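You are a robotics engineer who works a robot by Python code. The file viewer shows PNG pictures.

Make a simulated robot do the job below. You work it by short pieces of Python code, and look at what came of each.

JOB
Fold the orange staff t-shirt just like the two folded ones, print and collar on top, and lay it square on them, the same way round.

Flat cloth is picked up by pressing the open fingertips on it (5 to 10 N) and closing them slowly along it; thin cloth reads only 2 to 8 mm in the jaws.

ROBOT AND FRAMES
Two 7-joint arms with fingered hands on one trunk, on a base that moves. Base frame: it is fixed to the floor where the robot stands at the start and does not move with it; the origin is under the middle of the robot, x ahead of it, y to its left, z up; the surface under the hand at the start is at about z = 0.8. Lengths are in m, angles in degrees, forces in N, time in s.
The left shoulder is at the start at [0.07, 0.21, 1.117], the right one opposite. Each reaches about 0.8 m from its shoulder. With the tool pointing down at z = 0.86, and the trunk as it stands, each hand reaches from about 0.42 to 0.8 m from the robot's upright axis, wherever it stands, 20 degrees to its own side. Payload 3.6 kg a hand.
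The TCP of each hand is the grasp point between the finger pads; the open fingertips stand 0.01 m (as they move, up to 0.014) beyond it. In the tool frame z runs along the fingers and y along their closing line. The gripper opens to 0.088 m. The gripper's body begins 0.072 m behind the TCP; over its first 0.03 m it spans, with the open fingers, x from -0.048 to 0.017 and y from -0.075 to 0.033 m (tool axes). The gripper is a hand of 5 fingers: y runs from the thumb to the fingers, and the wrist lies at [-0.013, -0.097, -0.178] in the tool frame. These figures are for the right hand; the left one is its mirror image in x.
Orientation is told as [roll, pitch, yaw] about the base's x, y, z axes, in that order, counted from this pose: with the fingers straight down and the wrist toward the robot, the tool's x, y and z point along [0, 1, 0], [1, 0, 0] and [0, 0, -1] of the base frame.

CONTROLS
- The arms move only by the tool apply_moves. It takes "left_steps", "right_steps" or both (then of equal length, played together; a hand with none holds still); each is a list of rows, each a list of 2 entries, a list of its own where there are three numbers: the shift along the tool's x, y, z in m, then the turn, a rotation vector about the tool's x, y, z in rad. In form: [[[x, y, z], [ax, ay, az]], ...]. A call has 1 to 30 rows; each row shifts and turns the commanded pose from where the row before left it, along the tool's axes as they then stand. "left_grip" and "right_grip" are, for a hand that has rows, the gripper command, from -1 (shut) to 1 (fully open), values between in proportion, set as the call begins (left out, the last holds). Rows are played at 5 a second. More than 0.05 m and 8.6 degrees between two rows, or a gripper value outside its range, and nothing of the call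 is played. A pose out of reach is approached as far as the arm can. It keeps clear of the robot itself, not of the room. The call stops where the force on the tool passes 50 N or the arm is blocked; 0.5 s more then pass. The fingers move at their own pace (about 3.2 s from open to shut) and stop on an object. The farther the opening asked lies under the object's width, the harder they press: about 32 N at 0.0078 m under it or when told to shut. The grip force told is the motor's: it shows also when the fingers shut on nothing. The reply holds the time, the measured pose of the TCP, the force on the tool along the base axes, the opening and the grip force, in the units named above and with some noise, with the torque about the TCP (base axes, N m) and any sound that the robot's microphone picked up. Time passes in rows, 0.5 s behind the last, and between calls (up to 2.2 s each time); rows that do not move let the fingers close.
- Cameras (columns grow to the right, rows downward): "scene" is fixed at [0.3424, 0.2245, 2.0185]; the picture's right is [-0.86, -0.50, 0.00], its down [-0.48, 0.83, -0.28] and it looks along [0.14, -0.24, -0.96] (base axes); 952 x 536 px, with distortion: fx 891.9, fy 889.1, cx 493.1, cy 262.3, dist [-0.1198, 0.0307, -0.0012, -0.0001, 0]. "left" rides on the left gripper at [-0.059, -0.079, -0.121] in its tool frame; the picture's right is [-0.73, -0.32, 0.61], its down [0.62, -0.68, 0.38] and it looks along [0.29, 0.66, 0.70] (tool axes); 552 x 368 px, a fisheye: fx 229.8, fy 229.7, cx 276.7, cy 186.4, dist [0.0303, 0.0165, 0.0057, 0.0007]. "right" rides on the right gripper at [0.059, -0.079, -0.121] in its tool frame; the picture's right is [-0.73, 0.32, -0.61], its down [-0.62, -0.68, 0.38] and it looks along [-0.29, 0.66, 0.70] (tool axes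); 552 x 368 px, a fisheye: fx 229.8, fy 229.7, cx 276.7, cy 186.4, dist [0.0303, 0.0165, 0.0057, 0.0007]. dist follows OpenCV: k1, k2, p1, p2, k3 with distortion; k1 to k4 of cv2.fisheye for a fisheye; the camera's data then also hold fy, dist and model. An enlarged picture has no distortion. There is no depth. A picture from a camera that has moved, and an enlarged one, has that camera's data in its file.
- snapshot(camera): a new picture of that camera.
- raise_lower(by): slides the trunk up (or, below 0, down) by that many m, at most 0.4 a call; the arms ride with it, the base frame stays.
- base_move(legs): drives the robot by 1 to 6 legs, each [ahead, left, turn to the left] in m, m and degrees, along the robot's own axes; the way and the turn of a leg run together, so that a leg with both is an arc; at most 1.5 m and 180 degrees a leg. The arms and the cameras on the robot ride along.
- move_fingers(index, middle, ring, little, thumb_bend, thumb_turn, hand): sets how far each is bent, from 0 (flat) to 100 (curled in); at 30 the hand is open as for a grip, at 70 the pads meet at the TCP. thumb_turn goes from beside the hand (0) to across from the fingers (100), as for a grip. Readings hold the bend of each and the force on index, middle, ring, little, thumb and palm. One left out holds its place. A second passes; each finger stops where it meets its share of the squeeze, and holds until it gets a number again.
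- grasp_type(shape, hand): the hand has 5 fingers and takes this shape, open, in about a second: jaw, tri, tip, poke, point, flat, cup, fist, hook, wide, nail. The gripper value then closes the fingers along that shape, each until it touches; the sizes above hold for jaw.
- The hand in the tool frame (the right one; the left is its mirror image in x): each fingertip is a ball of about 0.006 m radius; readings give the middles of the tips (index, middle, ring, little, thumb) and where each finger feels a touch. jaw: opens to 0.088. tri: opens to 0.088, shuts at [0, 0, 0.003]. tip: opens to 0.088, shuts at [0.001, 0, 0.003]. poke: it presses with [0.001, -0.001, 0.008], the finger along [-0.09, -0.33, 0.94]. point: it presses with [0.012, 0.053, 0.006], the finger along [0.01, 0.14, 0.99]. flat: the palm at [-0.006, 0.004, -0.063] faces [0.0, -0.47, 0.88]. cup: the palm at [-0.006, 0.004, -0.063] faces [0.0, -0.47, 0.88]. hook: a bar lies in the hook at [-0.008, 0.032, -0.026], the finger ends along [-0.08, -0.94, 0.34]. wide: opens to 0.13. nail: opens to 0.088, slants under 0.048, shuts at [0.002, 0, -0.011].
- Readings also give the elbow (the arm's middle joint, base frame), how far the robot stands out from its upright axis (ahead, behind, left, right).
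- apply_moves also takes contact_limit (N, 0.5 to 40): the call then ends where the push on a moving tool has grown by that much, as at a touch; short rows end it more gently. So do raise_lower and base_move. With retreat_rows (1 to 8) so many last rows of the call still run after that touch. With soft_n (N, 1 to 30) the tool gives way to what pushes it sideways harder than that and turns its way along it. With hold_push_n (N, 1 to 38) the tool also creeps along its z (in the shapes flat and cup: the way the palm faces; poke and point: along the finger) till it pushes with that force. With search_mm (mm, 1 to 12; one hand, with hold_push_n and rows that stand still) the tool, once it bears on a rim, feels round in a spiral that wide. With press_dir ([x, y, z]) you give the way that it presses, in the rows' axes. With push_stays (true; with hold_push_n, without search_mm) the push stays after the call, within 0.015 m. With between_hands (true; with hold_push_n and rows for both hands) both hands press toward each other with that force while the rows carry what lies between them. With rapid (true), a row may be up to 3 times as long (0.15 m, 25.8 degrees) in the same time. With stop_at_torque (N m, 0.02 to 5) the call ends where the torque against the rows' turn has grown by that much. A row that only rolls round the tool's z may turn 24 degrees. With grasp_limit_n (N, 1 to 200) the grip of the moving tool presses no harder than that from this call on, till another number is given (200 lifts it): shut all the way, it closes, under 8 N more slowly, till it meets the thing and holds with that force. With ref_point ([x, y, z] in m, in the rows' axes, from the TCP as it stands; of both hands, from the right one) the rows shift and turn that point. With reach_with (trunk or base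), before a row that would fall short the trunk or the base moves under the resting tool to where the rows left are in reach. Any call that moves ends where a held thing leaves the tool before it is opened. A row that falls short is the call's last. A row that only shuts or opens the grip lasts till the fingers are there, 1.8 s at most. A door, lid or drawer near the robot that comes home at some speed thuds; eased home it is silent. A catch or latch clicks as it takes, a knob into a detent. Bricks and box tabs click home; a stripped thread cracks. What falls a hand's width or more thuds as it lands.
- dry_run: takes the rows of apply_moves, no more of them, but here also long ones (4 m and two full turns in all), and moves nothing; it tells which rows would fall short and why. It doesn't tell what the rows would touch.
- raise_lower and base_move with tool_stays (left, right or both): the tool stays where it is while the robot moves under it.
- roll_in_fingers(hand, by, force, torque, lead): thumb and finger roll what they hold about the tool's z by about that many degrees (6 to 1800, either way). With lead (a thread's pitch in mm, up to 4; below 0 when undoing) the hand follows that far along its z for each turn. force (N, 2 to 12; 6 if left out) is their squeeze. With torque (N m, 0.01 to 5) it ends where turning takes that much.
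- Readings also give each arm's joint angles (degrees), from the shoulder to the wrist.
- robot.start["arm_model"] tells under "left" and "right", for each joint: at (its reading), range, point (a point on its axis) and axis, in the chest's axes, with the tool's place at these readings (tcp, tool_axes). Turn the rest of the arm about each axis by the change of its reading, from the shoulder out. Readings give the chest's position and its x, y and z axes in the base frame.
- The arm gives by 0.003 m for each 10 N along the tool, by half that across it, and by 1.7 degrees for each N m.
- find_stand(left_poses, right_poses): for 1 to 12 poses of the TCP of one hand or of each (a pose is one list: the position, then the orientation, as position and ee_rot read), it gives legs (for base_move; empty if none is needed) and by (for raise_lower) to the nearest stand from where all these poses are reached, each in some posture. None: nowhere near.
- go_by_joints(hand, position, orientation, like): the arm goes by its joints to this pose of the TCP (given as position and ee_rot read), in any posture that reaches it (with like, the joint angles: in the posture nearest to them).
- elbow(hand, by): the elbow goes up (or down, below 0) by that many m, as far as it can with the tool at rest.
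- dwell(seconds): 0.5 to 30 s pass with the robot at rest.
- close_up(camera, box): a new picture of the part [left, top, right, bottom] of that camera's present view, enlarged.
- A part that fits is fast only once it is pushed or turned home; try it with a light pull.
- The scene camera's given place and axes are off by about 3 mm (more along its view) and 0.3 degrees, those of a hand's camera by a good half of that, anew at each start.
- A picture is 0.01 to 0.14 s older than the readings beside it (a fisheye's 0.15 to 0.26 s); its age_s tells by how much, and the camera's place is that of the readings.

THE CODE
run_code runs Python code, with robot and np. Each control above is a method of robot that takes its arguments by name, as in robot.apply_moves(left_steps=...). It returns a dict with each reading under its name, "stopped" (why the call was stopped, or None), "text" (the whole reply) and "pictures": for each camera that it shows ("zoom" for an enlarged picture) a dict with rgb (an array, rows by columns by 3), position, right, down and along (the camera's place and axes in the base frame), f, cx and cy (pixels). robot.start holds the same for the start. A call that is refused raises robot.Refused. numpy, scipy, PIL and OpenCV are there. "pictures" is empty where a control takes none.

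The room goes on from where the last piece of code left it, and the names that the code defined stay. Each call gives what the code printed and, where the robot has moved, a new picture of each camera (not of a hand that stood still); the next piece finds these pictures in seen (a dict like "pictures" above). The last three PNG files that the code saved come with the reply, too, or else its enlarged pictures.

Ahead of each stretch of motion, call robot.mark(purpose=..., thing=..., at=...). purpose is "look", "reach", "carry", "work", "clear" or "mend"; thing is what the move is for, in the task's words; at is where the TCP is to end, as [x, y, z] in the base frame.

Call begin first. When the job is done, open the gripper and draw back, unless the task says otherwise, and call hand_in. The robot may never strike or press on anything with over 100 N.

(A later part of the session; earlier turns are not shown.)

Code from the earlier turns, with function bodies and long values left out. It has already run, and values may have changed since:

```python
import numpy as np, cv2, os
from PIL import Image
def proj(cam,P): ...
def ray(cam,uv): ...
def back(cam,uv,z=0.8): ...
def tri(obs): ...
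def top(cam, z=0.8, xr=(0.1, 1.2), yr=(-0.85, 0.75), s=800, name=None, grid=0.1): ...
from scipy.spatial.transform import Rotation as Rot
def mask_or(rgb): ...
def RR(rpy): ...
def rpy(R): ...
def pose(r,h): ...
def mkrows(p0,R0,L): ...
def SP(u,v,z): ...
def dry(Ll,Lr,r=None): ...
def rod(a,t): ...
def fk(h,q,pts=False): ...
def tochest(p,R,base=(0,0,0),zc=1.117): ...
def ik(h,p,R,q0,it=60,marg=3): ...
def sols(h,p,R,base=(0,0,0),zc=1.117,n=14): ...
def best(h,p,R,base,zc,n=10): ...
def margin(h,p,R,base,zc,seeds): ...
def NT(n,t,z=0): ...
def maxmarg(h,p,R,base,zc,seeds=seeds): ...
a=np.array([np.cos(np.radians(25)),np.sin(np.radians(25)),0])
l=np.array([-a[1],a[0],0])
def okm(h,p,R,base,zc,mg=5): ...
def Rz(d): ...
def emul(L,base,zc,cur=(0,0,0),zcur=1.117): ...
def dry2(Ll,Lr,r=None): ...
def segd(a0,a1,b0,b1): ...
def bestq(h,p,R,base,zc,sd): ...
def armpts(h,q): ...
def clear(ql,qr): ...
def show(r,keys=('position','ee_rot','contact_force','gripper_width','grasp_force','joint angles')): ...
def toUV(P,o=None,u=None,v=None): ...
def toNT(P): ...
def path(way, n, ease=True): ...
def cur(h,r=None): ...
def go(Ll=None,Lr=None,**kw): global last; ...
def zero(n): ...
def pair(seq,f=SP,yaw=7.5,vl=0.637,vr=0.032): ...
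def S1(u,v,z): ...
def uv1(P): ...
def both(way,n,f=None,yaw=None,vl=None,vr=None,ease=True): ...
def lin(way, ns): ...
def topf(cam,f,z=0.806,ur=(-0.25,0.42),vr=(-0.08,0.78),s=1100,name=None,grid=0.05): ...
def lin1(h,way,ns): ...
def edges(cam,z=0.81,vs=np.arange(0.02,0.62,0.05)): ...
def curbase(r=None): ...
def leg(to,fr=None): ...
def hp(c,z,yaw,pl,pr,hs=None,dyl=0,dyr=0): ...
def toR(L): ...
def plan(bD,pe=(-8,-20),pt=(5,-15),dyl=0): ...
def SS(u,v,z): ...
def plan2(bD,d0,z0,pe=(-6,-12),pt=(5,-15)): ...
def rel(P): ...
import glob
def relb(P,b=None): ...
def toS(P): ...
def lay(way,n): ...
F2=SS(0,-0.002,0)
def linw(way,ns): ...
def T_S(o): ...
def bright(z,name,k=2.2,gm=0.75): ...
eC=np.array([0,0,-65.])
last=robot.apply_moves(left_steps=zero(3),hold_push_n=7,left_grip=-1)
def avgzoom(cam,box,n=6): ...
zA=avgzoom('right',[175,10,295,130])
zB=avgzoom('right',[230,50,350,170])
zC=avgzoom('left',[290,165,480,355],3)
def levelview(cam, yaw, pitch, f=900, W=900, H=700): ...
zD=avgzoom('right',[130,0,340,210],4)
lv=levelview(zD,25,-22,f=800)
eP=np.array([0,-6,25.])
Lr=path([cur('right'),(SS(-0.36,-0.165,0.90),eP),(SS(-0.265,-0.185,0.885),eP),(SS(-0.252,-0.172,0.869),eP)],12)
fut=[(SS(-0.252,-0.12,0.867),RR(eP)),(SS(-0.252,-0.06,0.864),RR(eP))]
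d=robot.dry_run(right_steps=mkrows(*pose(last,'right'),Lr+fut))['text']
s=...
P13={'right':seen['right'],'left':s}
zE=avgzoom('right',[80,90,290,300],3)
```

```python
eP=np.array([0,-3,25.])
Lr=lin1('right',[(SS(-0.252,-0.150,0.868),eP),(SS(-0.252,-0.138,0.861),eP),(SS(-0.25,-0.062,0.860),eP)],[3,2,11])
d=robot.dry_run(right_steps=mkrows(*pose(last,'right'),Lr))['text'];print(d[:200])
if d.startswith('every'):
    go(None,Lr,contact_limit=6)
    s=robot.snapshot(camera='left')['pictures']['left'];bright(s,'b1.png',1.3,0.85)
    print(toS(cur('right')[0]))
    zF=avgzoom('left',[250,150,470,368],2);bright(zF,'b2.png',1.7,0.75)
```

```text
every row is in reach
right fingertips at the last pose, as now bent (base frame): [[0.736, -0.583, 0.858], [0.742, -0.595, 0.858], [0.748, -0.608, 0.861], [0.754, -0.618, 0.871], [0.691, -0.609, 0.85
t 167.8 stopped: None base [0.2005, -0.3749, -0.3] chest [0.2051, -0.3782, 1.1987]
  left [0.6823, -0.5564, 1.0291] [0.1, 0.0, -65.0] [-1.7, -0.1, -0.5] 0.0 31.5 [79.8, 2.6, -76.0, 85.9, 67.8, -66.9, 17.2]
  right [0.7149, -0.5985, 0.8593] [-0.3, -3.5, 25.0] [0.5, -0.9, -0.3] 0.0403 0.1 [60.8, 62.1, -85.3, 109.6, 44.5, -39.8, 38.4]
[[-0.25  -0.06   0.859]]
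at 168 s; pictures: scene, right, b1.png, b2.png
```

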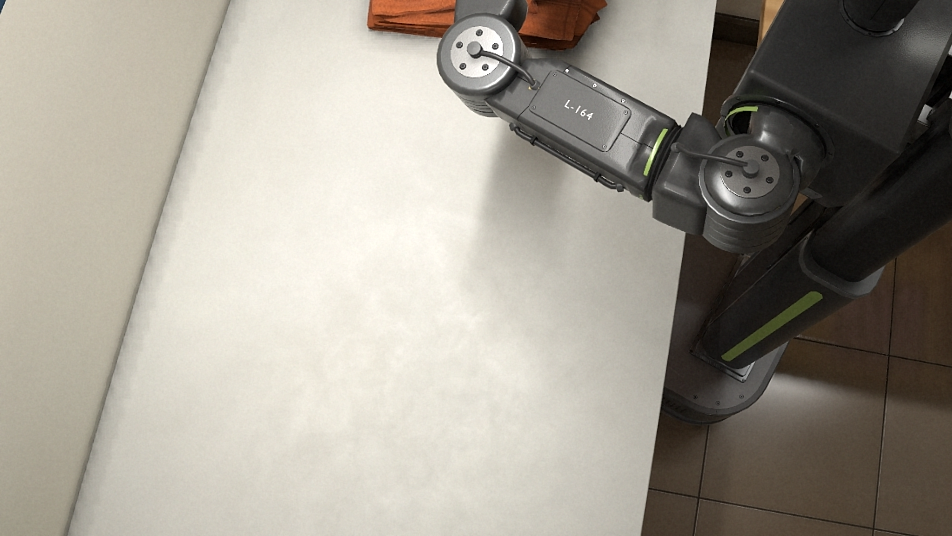

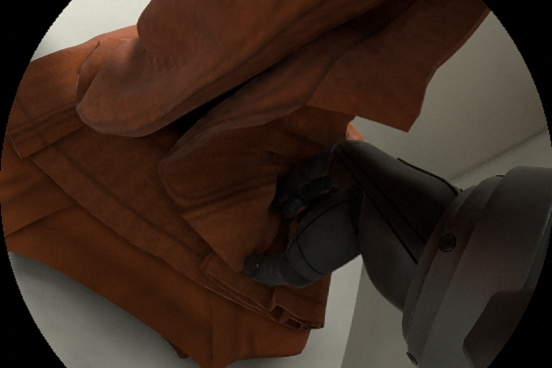

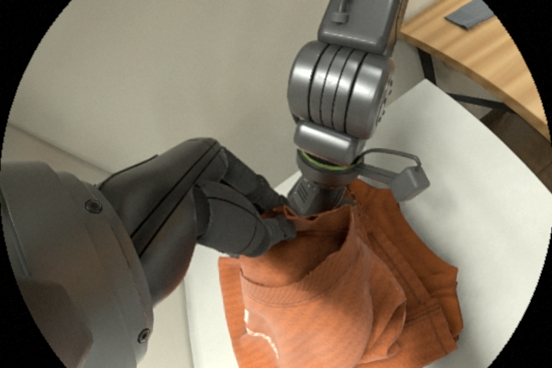

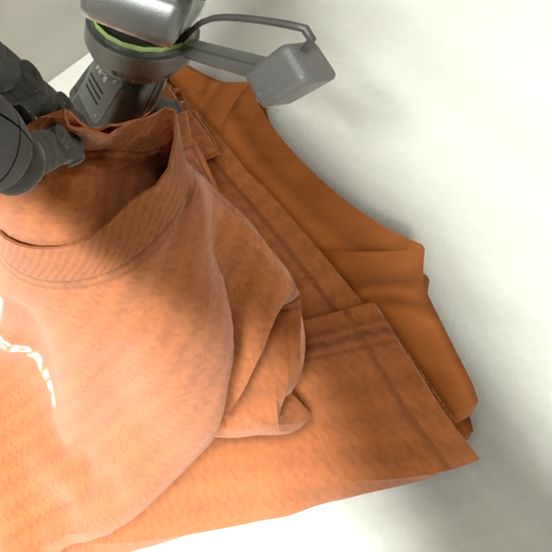

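```python
Lr=path([cur('right'),(SS(-0.255,-0.075,0.878),eP),(SS(-0.33,-0.11,0.895),eP),(SS(-0.43,-0.10,0.89),[0,-8,25])],12)
d=robot.dry_run(right_steps=mkrows(*pose(last,'right'),Lr))['text'];print(d[:100])
if d.startswith('every'):
    go(None,Lr)
    zD=avgzoom('right',[120,0,330,210],3)
    lv=levelview(zD,25,-22,f=800);bright(lv,'b1.png',2.2,0.7)
    zF=avgzoom('left',[270,150,480,360],2);bright(zF,'b2.png',1.7,0.75)
```

```text
every row is in reach
right fingertips at the last pose, as now bent (base frame): [[0.589, -0.693, 
t 171.0 stopped: None base [0.2005, -0.3749, -0.3] chest [0.2042, -0.3786, 1.2]
  left [0.6824, -0.5564, 1.029] [0.1, 0.0, -65.0] [-1.3, 0.1, -0.8] 0.0 31.9 [79.6, 2.6, -76.1, 85.7, 67.8, -66.7, 17.0]
  right [0.5675, -0.7092, 0.8908] [0.3, -7.9, 24.8] [0.8, 0.5, -0.1] 0.0403 0.0 [57.4, 99.6, -93.9, 130.8, 40.6, -17.4, 35.3]
at 171 s; pictures: scene, right, b1.png, b2.png
```

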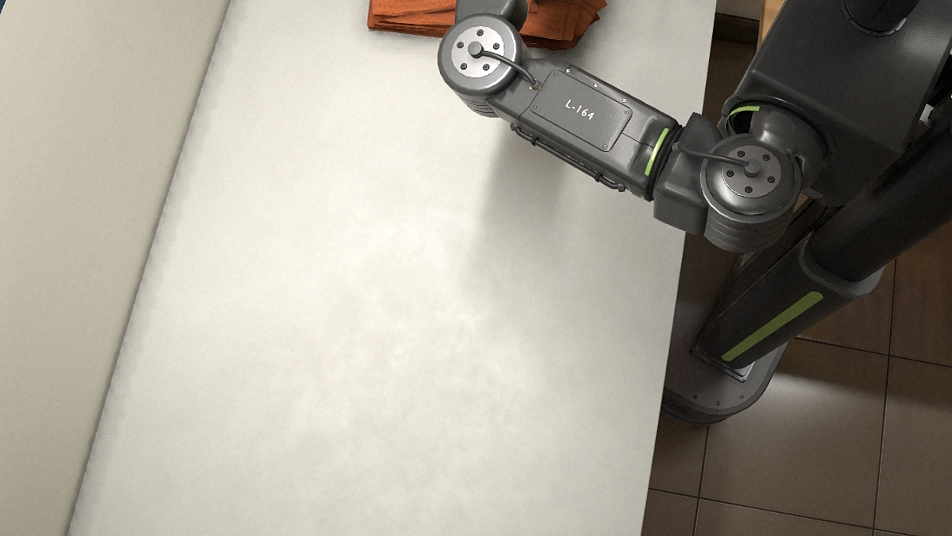

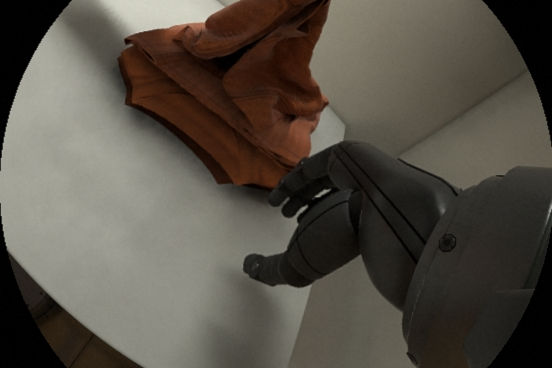

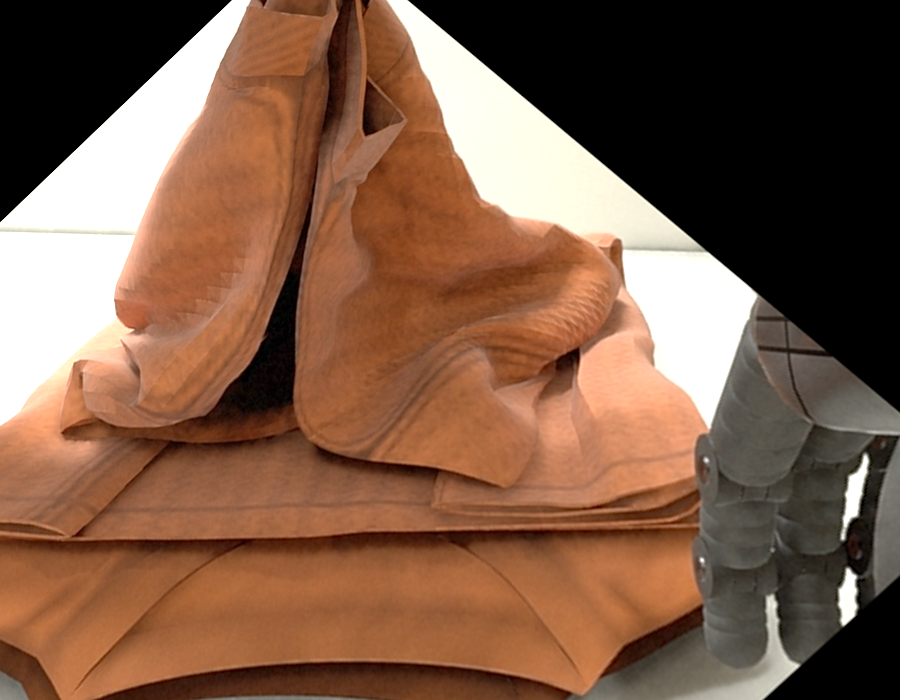

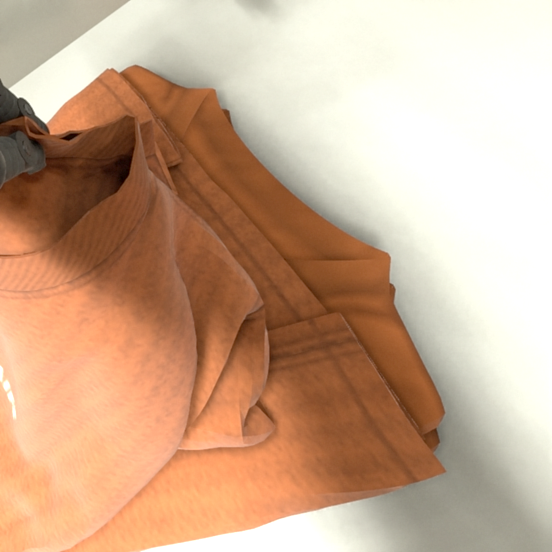

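```python
import json
fs=sorted(glob.glob('pics/*_right.json'));print(fs[-4:])
def loadpic(j):
    c=json.load(open(j));c={k:(np.array(v) if isinstance(v,list) else v) for k,v in c.items()};c['rgb']=np.array(Image.open(j[:-5]+'.png').convert('RGB'));return c
prev=None
for j in fs[::-1][:6]:
    c=loadpic(j);print(j,toS(c['position']))
    if prev is None and abs(toS(c['position'])[0,0]+0.335)<0.02 and abs(toS(c['position'])[0,1])<0.03: prev=c
def onplane(cam,uv,u0):
    D=ray(cam,uv);c=cam['position'];s=((F2+u0*a-c)@a)/(D@a);return c+D*s[:,None]
seam=[(327,140),(312,220),(300,300),(297,380),(302,425),(322,449),(365,460),(512,487)]
im=(np.clip(prev['rgb']/255*2.2,0,1)**0.7*255).astype(np.uint8);im=cv2.resize(im,None,fx=2,fy=2)
for u0,col in ((-0.26,(255,0,0)),(-0.275,(0,255,0)),(-0.29,(0,0,255))):
    P=onplane(lv,seam,u0);print(u0,toS(P).tolist())
    for q in proj(prev,P): cv2.circle(im,(int(q[0]*2),int(q[1]*2)),4,col,-1)
Image.fromarray(im).save('a.png')
```

```text
['pics/209_right.json', 'pics/232_right.json', 'pics/241_right.json', 'pics/249_right.json']
pics/249_right.json [[-0.524 -0.04   1.   ]]
pics/241_right.json [[-0.336 -0.001  0.975]]
pics/232_right.json [[-0.342 -0.112  0.982]]
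pics/209_right.json [[-0.536 -0.032  0.993]]
pics/208_right.json [[-0.536 -0.032  0.993]]
pics/204_right.json [[-0.536 -0.032  0.993]]
-0.26 [[-0.26, -0.0, 0.967], [-0.26, 0.006, 0.941], [-0.26, 0.012, 0.912], [-0.26, 0.015, 0.882], [-0.26, 0.015, 0.864], [-0.26, 0.008, 0.854], [-0.26, -0.008, 0.849], [-0.26, -0.064, 0.837]]
-0.275 [[-0.275, -0.003, 0.969], [-0.275, 0.003, 0.944], [-0.275, 0.009, 0.917], [-0.275, 0.012, 0.889], [-0.275, 0.012, 0.872], [-0.275, 0.005, 0.862], [-0.275, -0.01, 0.858], [-0.275, -0.062, 0.846]]
-0.29 [[-0.29, -0.005, 0.971], [-0.29, 0.001, 0.947], [-0.29, 0.006, 0.922], [-0.29, 0.009, 0.895], [-0.29, 0.008, 0.879], [-0.29, 0.002, 0.87], [-0.29, -0.012, 0.866], [-0.29, -0.061, 0.856]]
at 171 s; pictures: a.png
```

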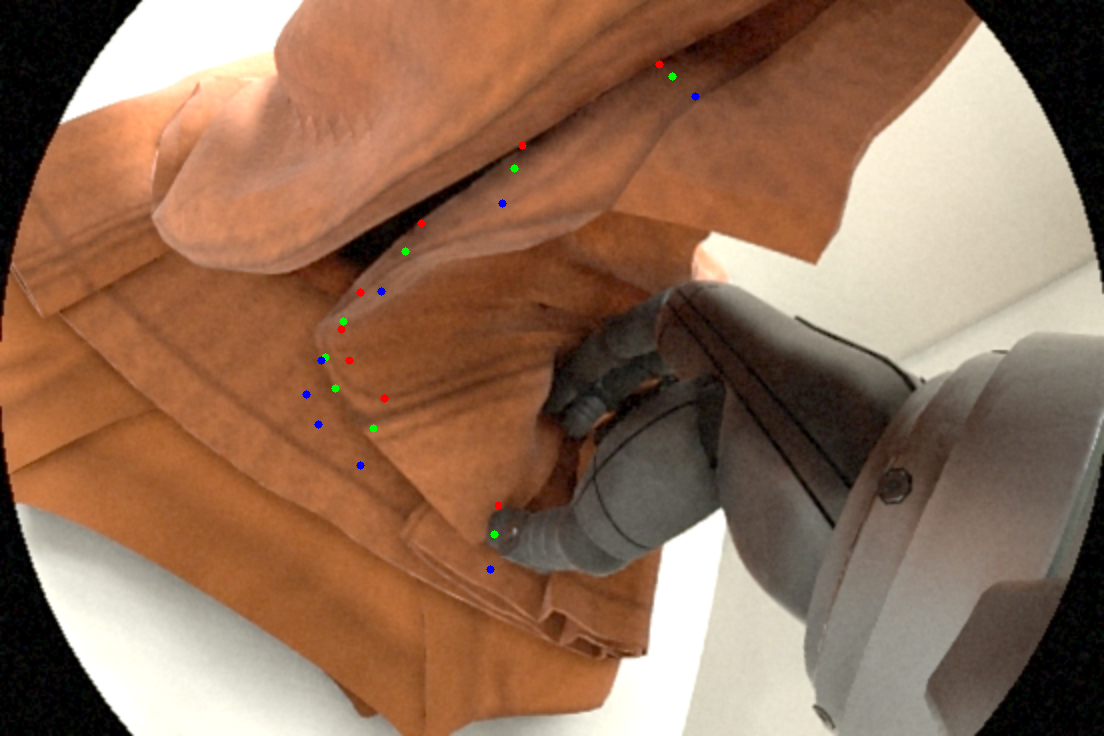

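```python
def RH(rho,pit=-50,yaw=25):
    R=RR([0,pit,yaw]);return R@Rot.from_euler('z',rho,degrees=True).as_matrix()
print((RH(90)[:,1]@l).round(2))
from scipy.spatial.transform import Slerp
def linR(h,way,ns):
    p,R=pose(last,h);L=[]
    for (q,R2),n in zip(way,ns):
        sl=Slerp([0,1],Rot.from_matrix([R,R2]))
        L+=[(p+(q-p)*(i+1)/n,sl((i+1)/n).as_matrix()) for i in range(n)];p,R=q,R2
    return L
GL=pose(last,'left');RC=RR(eC)
for rho,pit,yaw in ((80,-50,25),(70,-45,25),(70,-45,35)):
    seqR=[(SS(-0.37,-0.04,0.91),RH(rho/2,-30)),(SS(-0.32,0.0,0.895),RH(rho,pit,yaw)),(SS(-0.262,0.0,0.892),RH(rho,pit,yaw)),(SS(-0.262,0.0,0.93),RH(rho,pit,yaw)),(SS(-0.28,-0.06,0.925),RH(rho/2,-45)),(SS(-0.305,-0.075,0.88),RH(10,-42)),(SS(-0.31,-0.125,0.872),RH(0,-40))]
    seqL=[GL]*4+[(SS(-0.29,0.01,0.965),RC),(SS(-0.32,0.03,0.858),RC),(SS(-0.32,0.01,0.858),RC)]
    print(rho,pit,yaw,dry2(seqL,seqR))
```

```text
-1.0
80 -50 25 every row is in reach
70 -45 25 every row is in reach
70 -45 35 every row is in reach
at 171 s; pictures: scene
```

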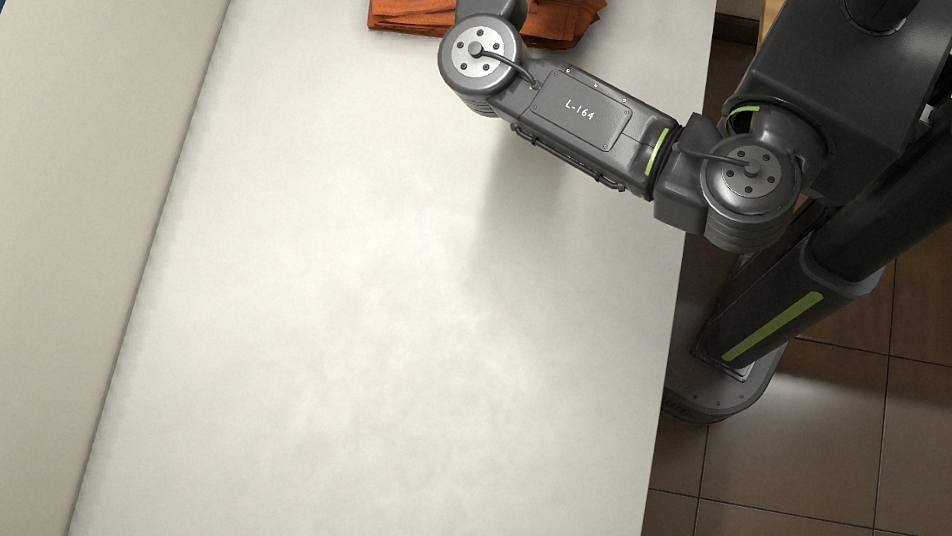

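```python
RG=RH(80,-56,25)
Lr=linR('right',[(SS(-0.375,-0.045,0.915),RH(40,-32)),(SS(-0.315,0.0,0.897),RG)],[8,8])
fut=[(SS(-0.262,0.0,0.893),RG),(SS(-0.262,0.0,0.93),RG)]
d=robot.dry_run(right_steps=mkrows(*pose(last,'right'),Lr+fut))['text'];print(d[:100])
if d.startswith('every'):
    robot.mark(purpose='mend',thing='folded orange t-shirt, right shoulder',at=fut[-1][0].tolist())
    go(None,Lr,right_grip=0.03/0.044-1)
    print(last['right_elbow'],last['right_fingertips'])
    zD=avgzoom('right',[170,130,350,310],2);bright(zD,'b1.png',2.0,0.7)
    s=robot.snapshot(camera='left')['pictures']['left'];bright(s,'b2.png',1.3,0.85)
```

```text
every row is in reach
right fingertips at the last pose, as now bent (base frame): [[0.695, -0.566, 
t 174.7 stopped: None base [0.2005, -0.3749, -0.3] chest [0.2043, -0.3777, 1.199]
  left [0.6822, -0.5563, 1.0292] [0.1, 0.0, -65.0] [-1.5, 0.2, -0.7] 0.0 32.3 [79.8, 2.5, -76.1, 85.6, 67.9, -66.8, 17.1]
  right [0.6289, -0.5703, 0.896] [55.3, -8.6, -59.1] [2.1, -3.7, -0.2] 0.0293 0.0 [5.2, 51.5, -55.0, 134.6, -37.2, -80.9, 145.9]
[0.304, -0.813, 0.992] [[0.0047, 0.0217, 0.0033], [-0.0087, 0.0201, 0.0027], [-0.0236, 0.0214, -0.0003], [-0.0362, 0.0228, -0.01], [-0.0004, -0.0221, 0.003]]
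at 175 s; pictures: scene, right, b1.png, b2.png
```

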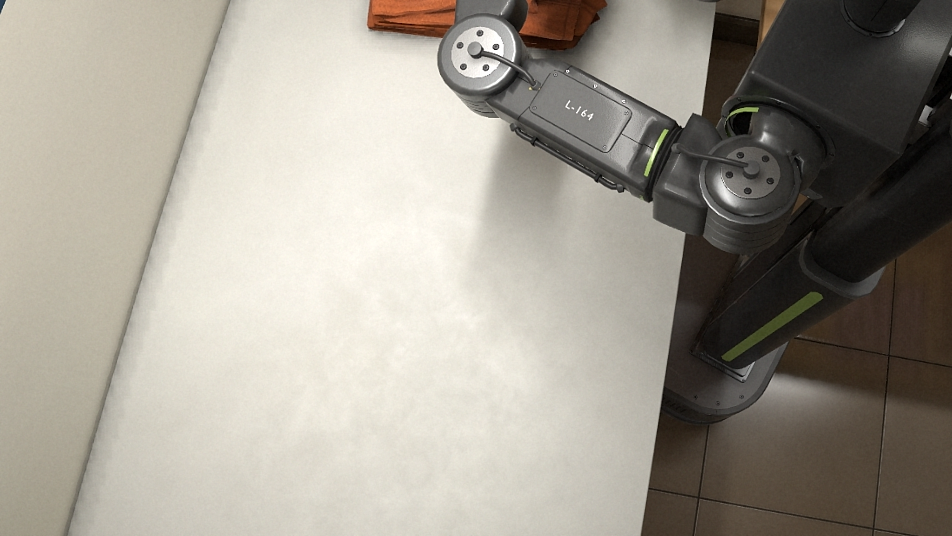

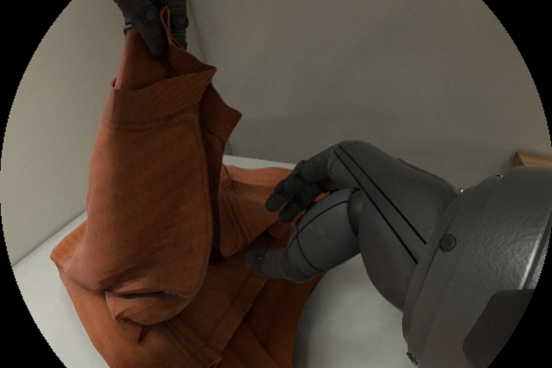

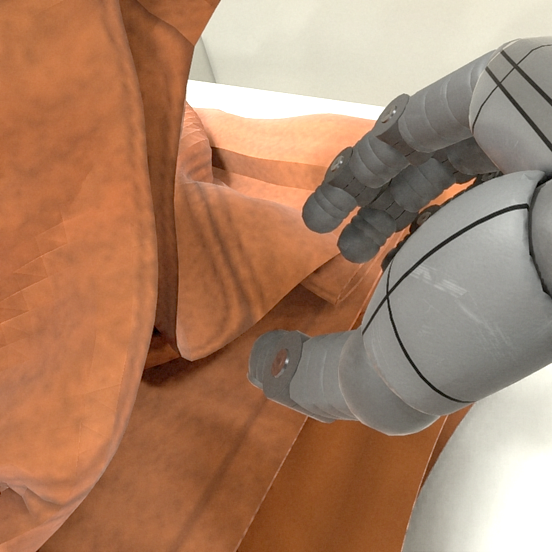

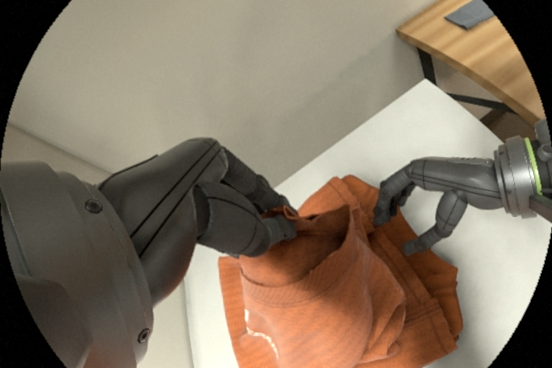

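```python
from PIL import Image
sR=robot.snapshot(camera='right')['pictures']['right']
sL=robot.snapshot(camera='left')['pictures']['left']
sS=robot.snapshot(camera='scene')['pictures']['scene']
Image.fromarray(sR['rgb']).resize((1104,736),Image.LANCZOS).save('r.png')
Image.fromarray(sL['rgb']).resize((1104,736),Image.LANCZOS).save('l.png')
Image.fromarray(sS['rgb']).save('s.png')
print(last['text'])
```

```text
time: 174.7
left_position: [0.6822, -0.5563, 1.0292]
left_ee_rot: [0.1, 0.0, -65.0]
left_contact_force: [-1.5, 0.2, -0.7]
left_wrist_torque: [-0.04, -0.18, 0.09]
left_gripper_width: 0.0
left_grasp_force: 32.3
left_shape: jaw
left_bend: [64.0, 71.0, 72.0, 72.0, 75.0, 100.0]
left_finger forces: [0.0, 0.1, 0.1, 0.1, 0.1, 0.0]
left_fingertips: [[-0.006, 0.0067, 0.0047], [0.0103, 0.0014, 0.003], [0.0232, -0.0009, -0.0005], [0.0357, -0.0004, -0.0102], [-0.001, -0.0023, 0.0008]]
left_joint angles: [79.8, 2.5, -76.1, 85.6, 67.9, -66.8, 17.1]
left_elbow: [0.577, -0.184, 1.151]
right_position: [0.6289, -0.5703, 0.896]
right_ee_rot: [55.3, -8.6, -59.1]
right_contact_force: [2.1, -3.7, -0.2]
right_wrist_torque: [0.2, 0.0, 0.51]
right_gripper_width: 0.0293
right_grasp_force: 0.0
right_shape: jaw
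right_bend: [56.0, 56.0, 56.0, 56.0, 57.0, 100.0]
right_finger forces: [0.0, 0.0, 0.1, 0.1, 0.0, 0.0]
right_fingertips: [[0.0047, 0.0217, 0.0033], [-0.0087, 0.0201, 0.0027], [-0.0236, 0.0214, -0.0003], [-0.0362, 0.0228, -0.01], [-0.0004, -0.0221, 0.003]]
right_joint angles: [5.2, 51.5, -55.0, 134.6, -37.2, -80.9, 145.9]
right_elbow: [0.304, -0.813, 0.992]
right joints allow a turn about the tool's z of: [40.0, -150.0]
trunk travel left (down, up): [-0.735, 0.205]
robot x, y, heading: [0.2005, -0.3749, -0.3]
stands out: [0.54, 0.27, 0.27, 0.51]
chest position: [0.2043, -0.3777, 1.199]
chest axes: [[1.0, -0.0086, -0.0023], [0.0086, 1.0, 0.0011], [0.0023, -0.0011, 1.0]]
at 175 s; pictures: r.png, l.png, s.png
```

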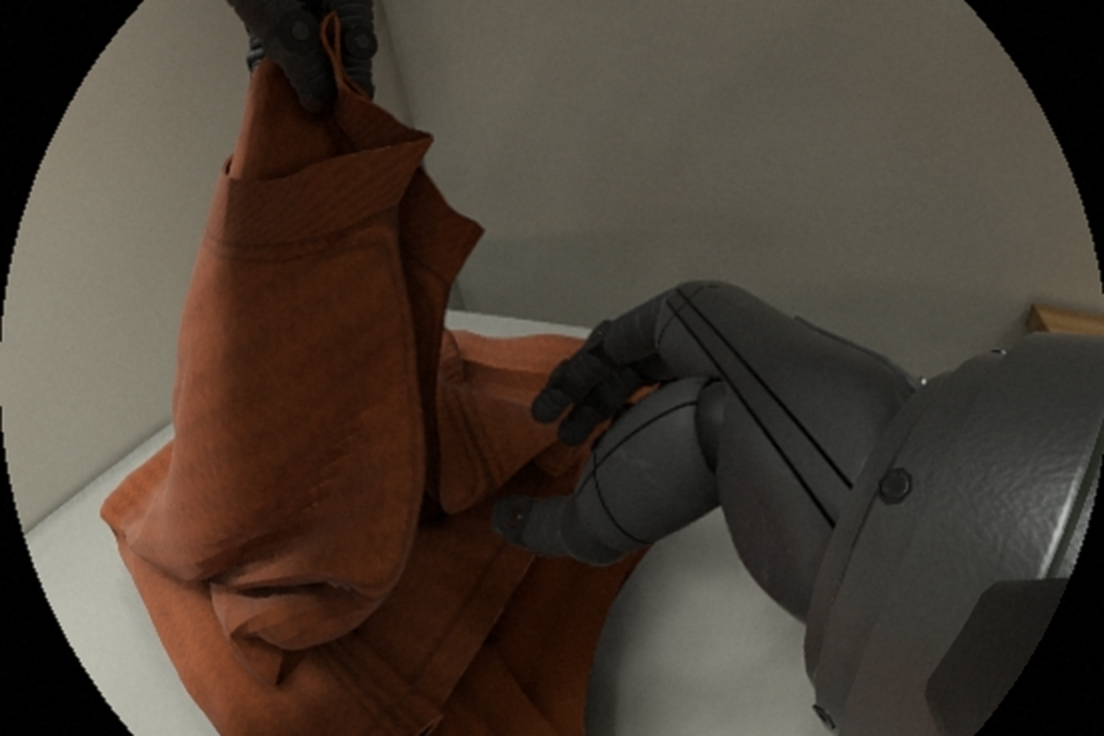

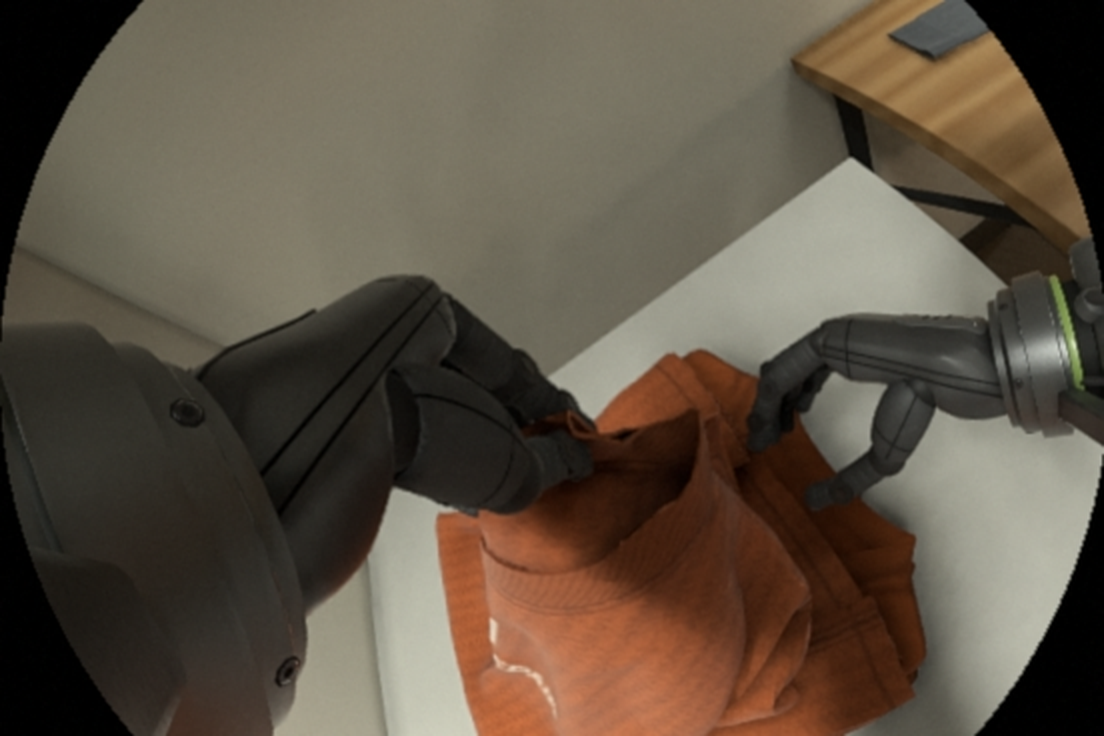

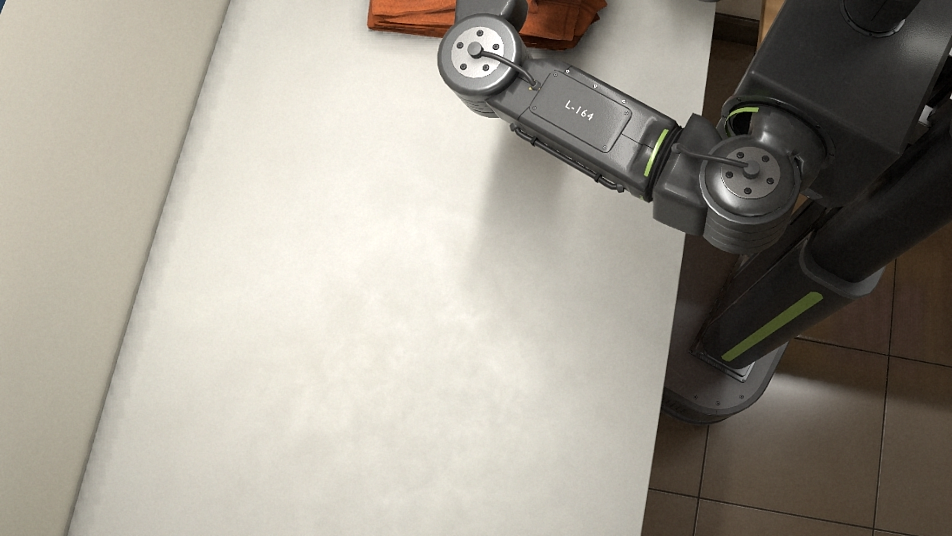

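```python
RG=RH(80,-56,25)
robot.mark(purpose="mend",thing="orange staff t-shirt (right shoulder)",at=[float(x) for x in SS(-0.262,0.0,0.928)])
Lr=linR('right',[(SS(-0.285,0.0,0.894),RG),(SS(-0.266,0.0,0.897),RG),(SS(-0.262,0.0,0.912),RG),(SS(-0.262,0.0,0.928),RG)],[3,2,2,2])
go(None,Lr)
print(toS(cur('right')[0]),last['right_elbow'],last['right_finger forces'])
sR=robot.snapshot(camera='right')['pictures']['right']
sL=robot.snapshot(camera='left')['pictures']['left']
z=avgzoom('right',[150,90,390,330],4);bright(z,'r.png',1.8)
z2=avgzoom('left',[270,130,490,330],4);bright(z2,'l.png',1.5)
```

```text
t 177.0 stopped: None base [0.2005, -0.3749, -0.3] chest [0.2045, -0.3776, 1.1994]
  left [0.6823, -0.5564, 1.0291] [0.1, 0.0, -65.0] [-1.4, 0.1, -0.3] 0.0 31.5 [79.7, 2.5, -76.1, 85.6, 67.8, -66.8, 17.1]
  right [0.6782, -0.5476, 0.9281] [55.7, -7.9, -59.2] [2.1, -2.9, -0.7] 0.0293 0.0 [2.7, 35.3, -38.3, 131.8, -31.7, -76.1, 125.8]
[[-0.261  0.002  0.928]] [0.303, -0.75, 0.94] [0.0, 0.0, 0.0, 0.0, 0.1, 0.1]
at 177 s; pictures: scene, right, r.png, l.png
```

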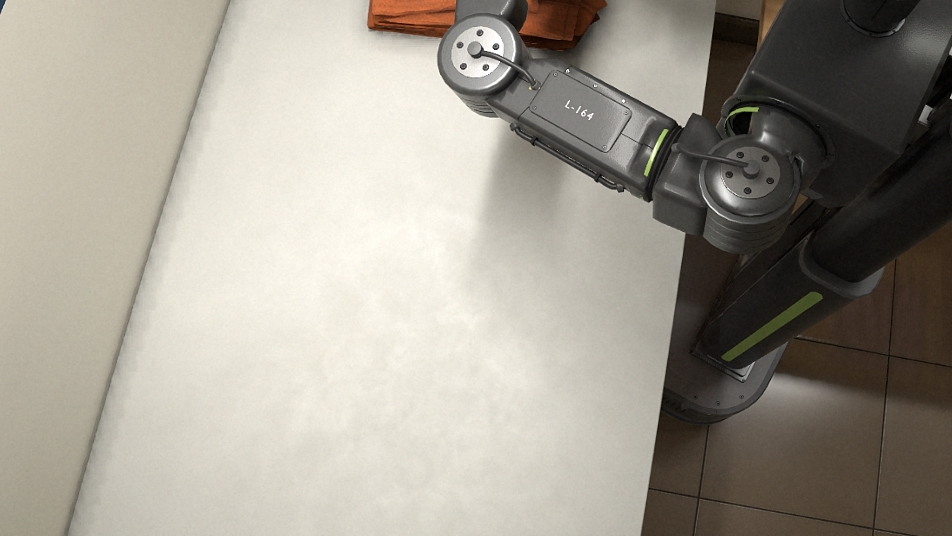

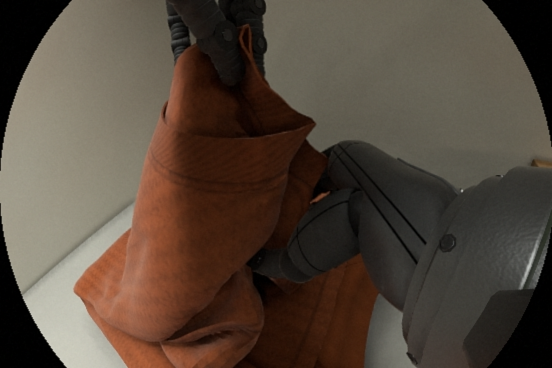

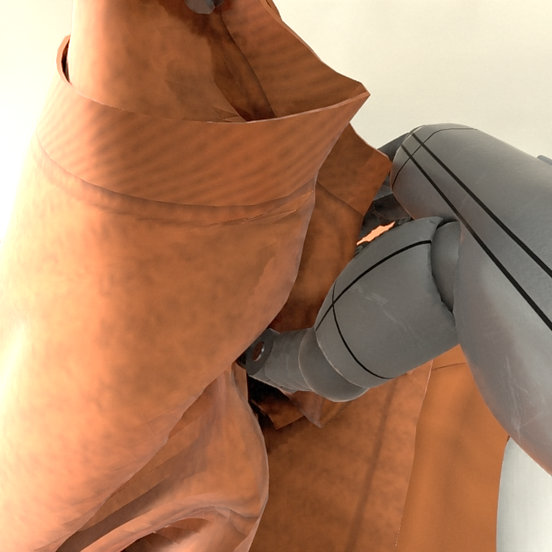

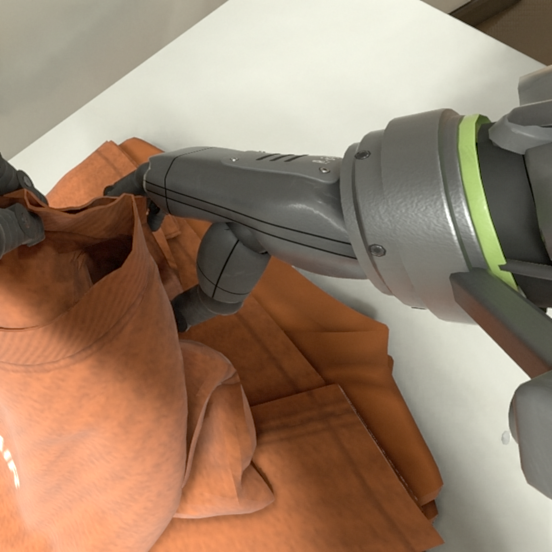

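```python
last=robot.apply_moves(right_steps=zero(5),right_grip=-1);show(last)
print(toS(cur('right')[0]),last['right_elbow'],last['right_finger forces'],last['right_fingertips'],last['right_bend'])
z=avgzoom('right',[150,90,390,330],4);bright(z,'r.png',1.8)
z2=avgzoom('left',[270,130,490,330],4);bright(z2,'l.png',1.5)
```

```text
t 179.8 stopped: None base [0.2005, -0.3749, -0.3] chest [0.2045, -0.3777, 1.1994]
  left [0.6823, -0.5564, 1.029] [0.1, 0.0, -65.0] [-1.6, 0.2, -0.9] 0.0 31.8 [79.7, 2.5, -76.1, 85.6, 67.8, -66.8, 17.1]
  right [0.6781, -0.5477, 0.9283] [55.8, -8.0, -59.3] [1.9, -2.9, -0.8] 0.0 31.5 [2.6, 35.3, -38.3, 131.8, -31.8, -76.0, 125.9]
[[-0.261  0.002  0.928]] [0.303, -0.75, 0.94] [0.0, 0.0, 0.0, 0.0, 0.1, 0.0] [[0.0063, 0.0045, 0.0044], [-0.009, 0.0023, 0.0039], [-0.0229, -0.0007, -0.0001], [-0.0364, 0.0013, -0.0101], [0.0002, -0.0043, 0.0026]] [67.0, 71.0, 72.0, 72.0, 70.0, 100.0]
at 180 s; pictures: scene, right, r.png, l.png
```

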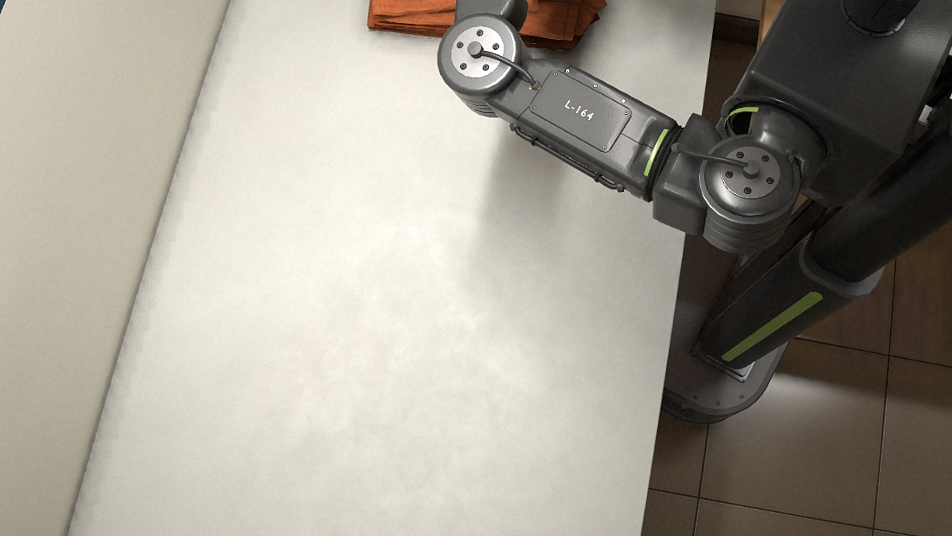

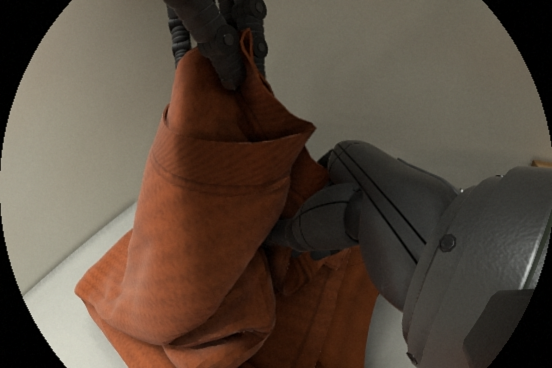

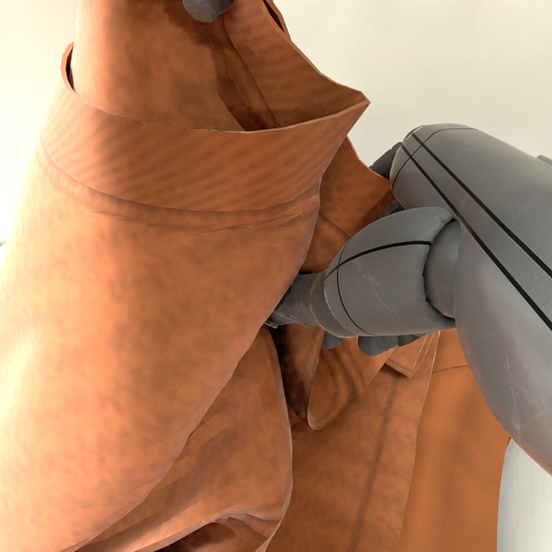

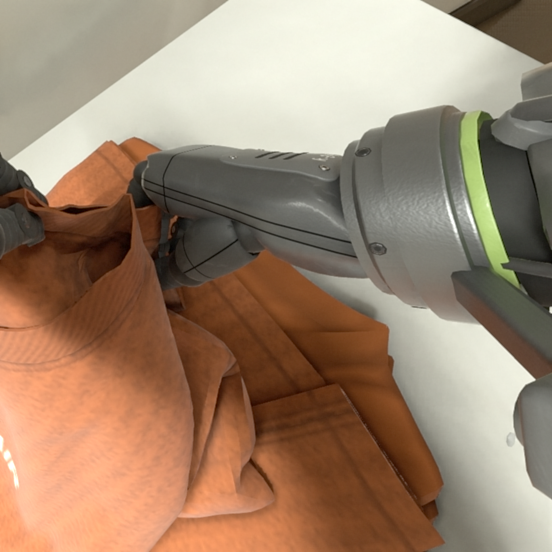

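```python
RC=RR([0,0,-65])
robot.mark(purpose="mend",thing="orange staff t-shirt (lay collar and right shoulder out)",at=[float(x) for x in SS(-0.31,-0.13,0.872)])
Lr=linR('right',[(SS(-0.275,-0.045,0.927),RH(52,-48,25))],[6])
Ll=linR('left',[(SS(-0.277,0.0,0.995),RC)],[6])
print(dry2(Ll,Lr))
go(Ll,Lr)
print(toS(cur('right')[0]),last['right_elbow'],last['right_finger forces'],last['right_fingertips'],last['right_bend'])
z=avgzoom('right',[100,40,420,360],4);bright(z,'r.png',1.8)
z2=avgzoom('left',[230,110,490,360],4);bright(z2,'l.png',1.5)
```

```text
every row is in reach
t 181.6 stopped: None base [0.2005, -0.3749, -0.3] chest [0.2043, -0.378, 1.1992]
  left [0.6639, -0.5546, 0.9954] [-0.4, 0.0, -65.0] [-0.6, 0.0, 0.2] 0.0 32.0 [76.0, 4.0, -78.5, 90.0, 63.7, -64.9, 20.5]
  right [0.6842, -0.5938, 0.9273] [40.9, -27.3, -37.6] [1.7, -2.8, -0.2] 0.0 32.2 [0.4, 52.3, -34.8, 131.1, -29.0, -58.5, 113.0]
[[-0.275 -0.043  0.927]] [0.293, -0.82, 0.999] [0.0, 0.1, 0.0, 0.1, 0.0, 0.0] [[0.006, 0.0048, 0.0039], [-0.009, 0.0023, 0.0039], [-0.0229, -0.0007, -0.0001], [-0.0364, 0.0013, -0.0101], [0.0002, -0.0031, 0.0036]] [67.0, 71.0, 72.0, 72.0, 70.0, 100.0]
at 182 s; pictures: scene, right, left, r.png, l.png
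```

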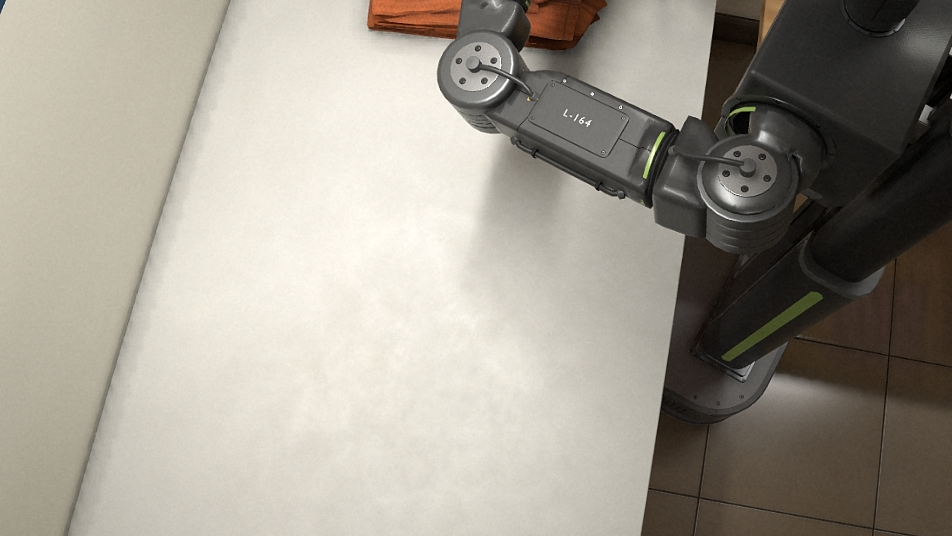

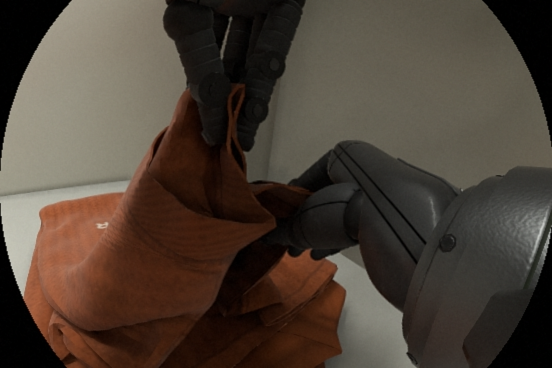

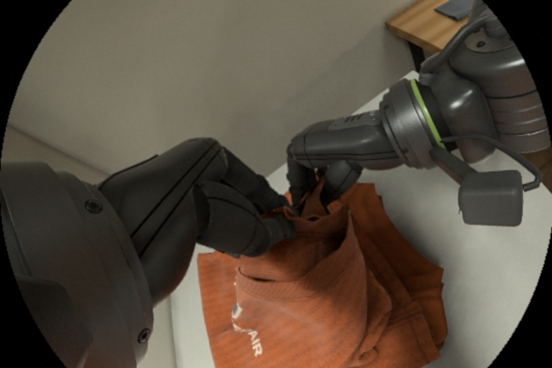

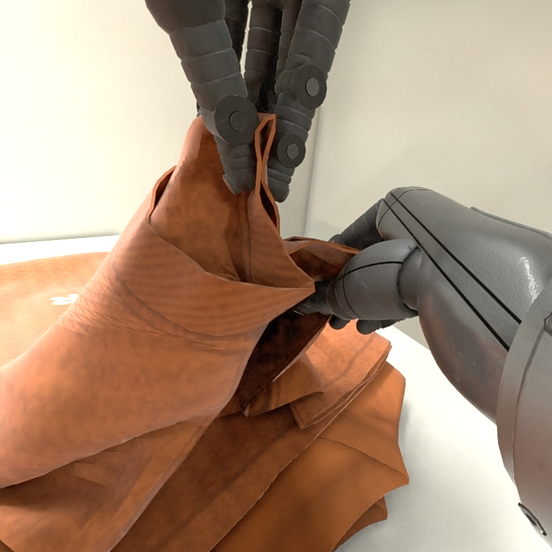

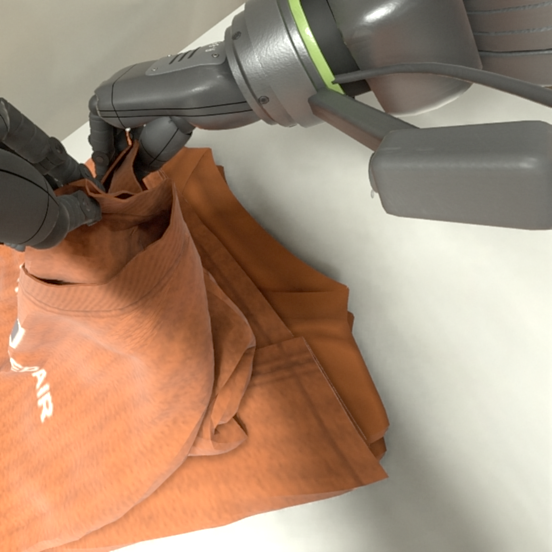

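```python
Lr=linR('right',[(SS(-0.292,-0.068,0.905),RH(25,-44,25))],[6])
Ll=linR('left',[(SS(-0.302,0.022,0.935),RC)],[6])
print(dry2(Ll,Lr))
go(Ll,Lr)
print(toS(cur('right')[0]),last['right_elbow'],last['right_finger forces'],last['right_fingertips'],last['right_bend'])
z=avgzoom('right',[20,40,420,368],4);bright(z,'r.png',1.8)
z2=avgzoom('left',[200,110,490,368],4);bright(z2,'l.png',1.5)
```

```text
every row is in reach
t 183.4 stopped: None base [0.2005, -0.3749, -0.3] chest [0.2042, -0.3783, 1.1998]
  left [0.6317, -0.5457, 0.935] [0.1, 0.1, -65.0] [0.6, -1.1, 0.8] 0.0 32.2 [69.4, 6.8, -83.7, 96.7, 54.3, -62.0, 26.3]
  right [0.6786, -0.6223, 0.9046] [22.5, -38.9, -8.0] [0.5, 0.1, -0.8] 0.0 31.9 [-3.2, 65.9, -34.9, 124.1, -42.8, -35.3, 115.9]
[[-0.293 -0.066  0.905]] [0.2831, -0.861, 1.058] [0.0, 0.0, 0.0, 0.1, 0.0, 0.0] [[0.006, 0.0048, 0.0039], [-0.009, 0.0023, 0.0039], [-0.0229, -0.0007, -0.0001], [-0.0364, 0.0013, -0.0101], [0.0005, -0.0019, 0.0027]] [67.0, 71.0, 72.0, 72.0, 70.0, 100.0]
at 183 s; pictures: scene, right, left, r.png, l.png
```

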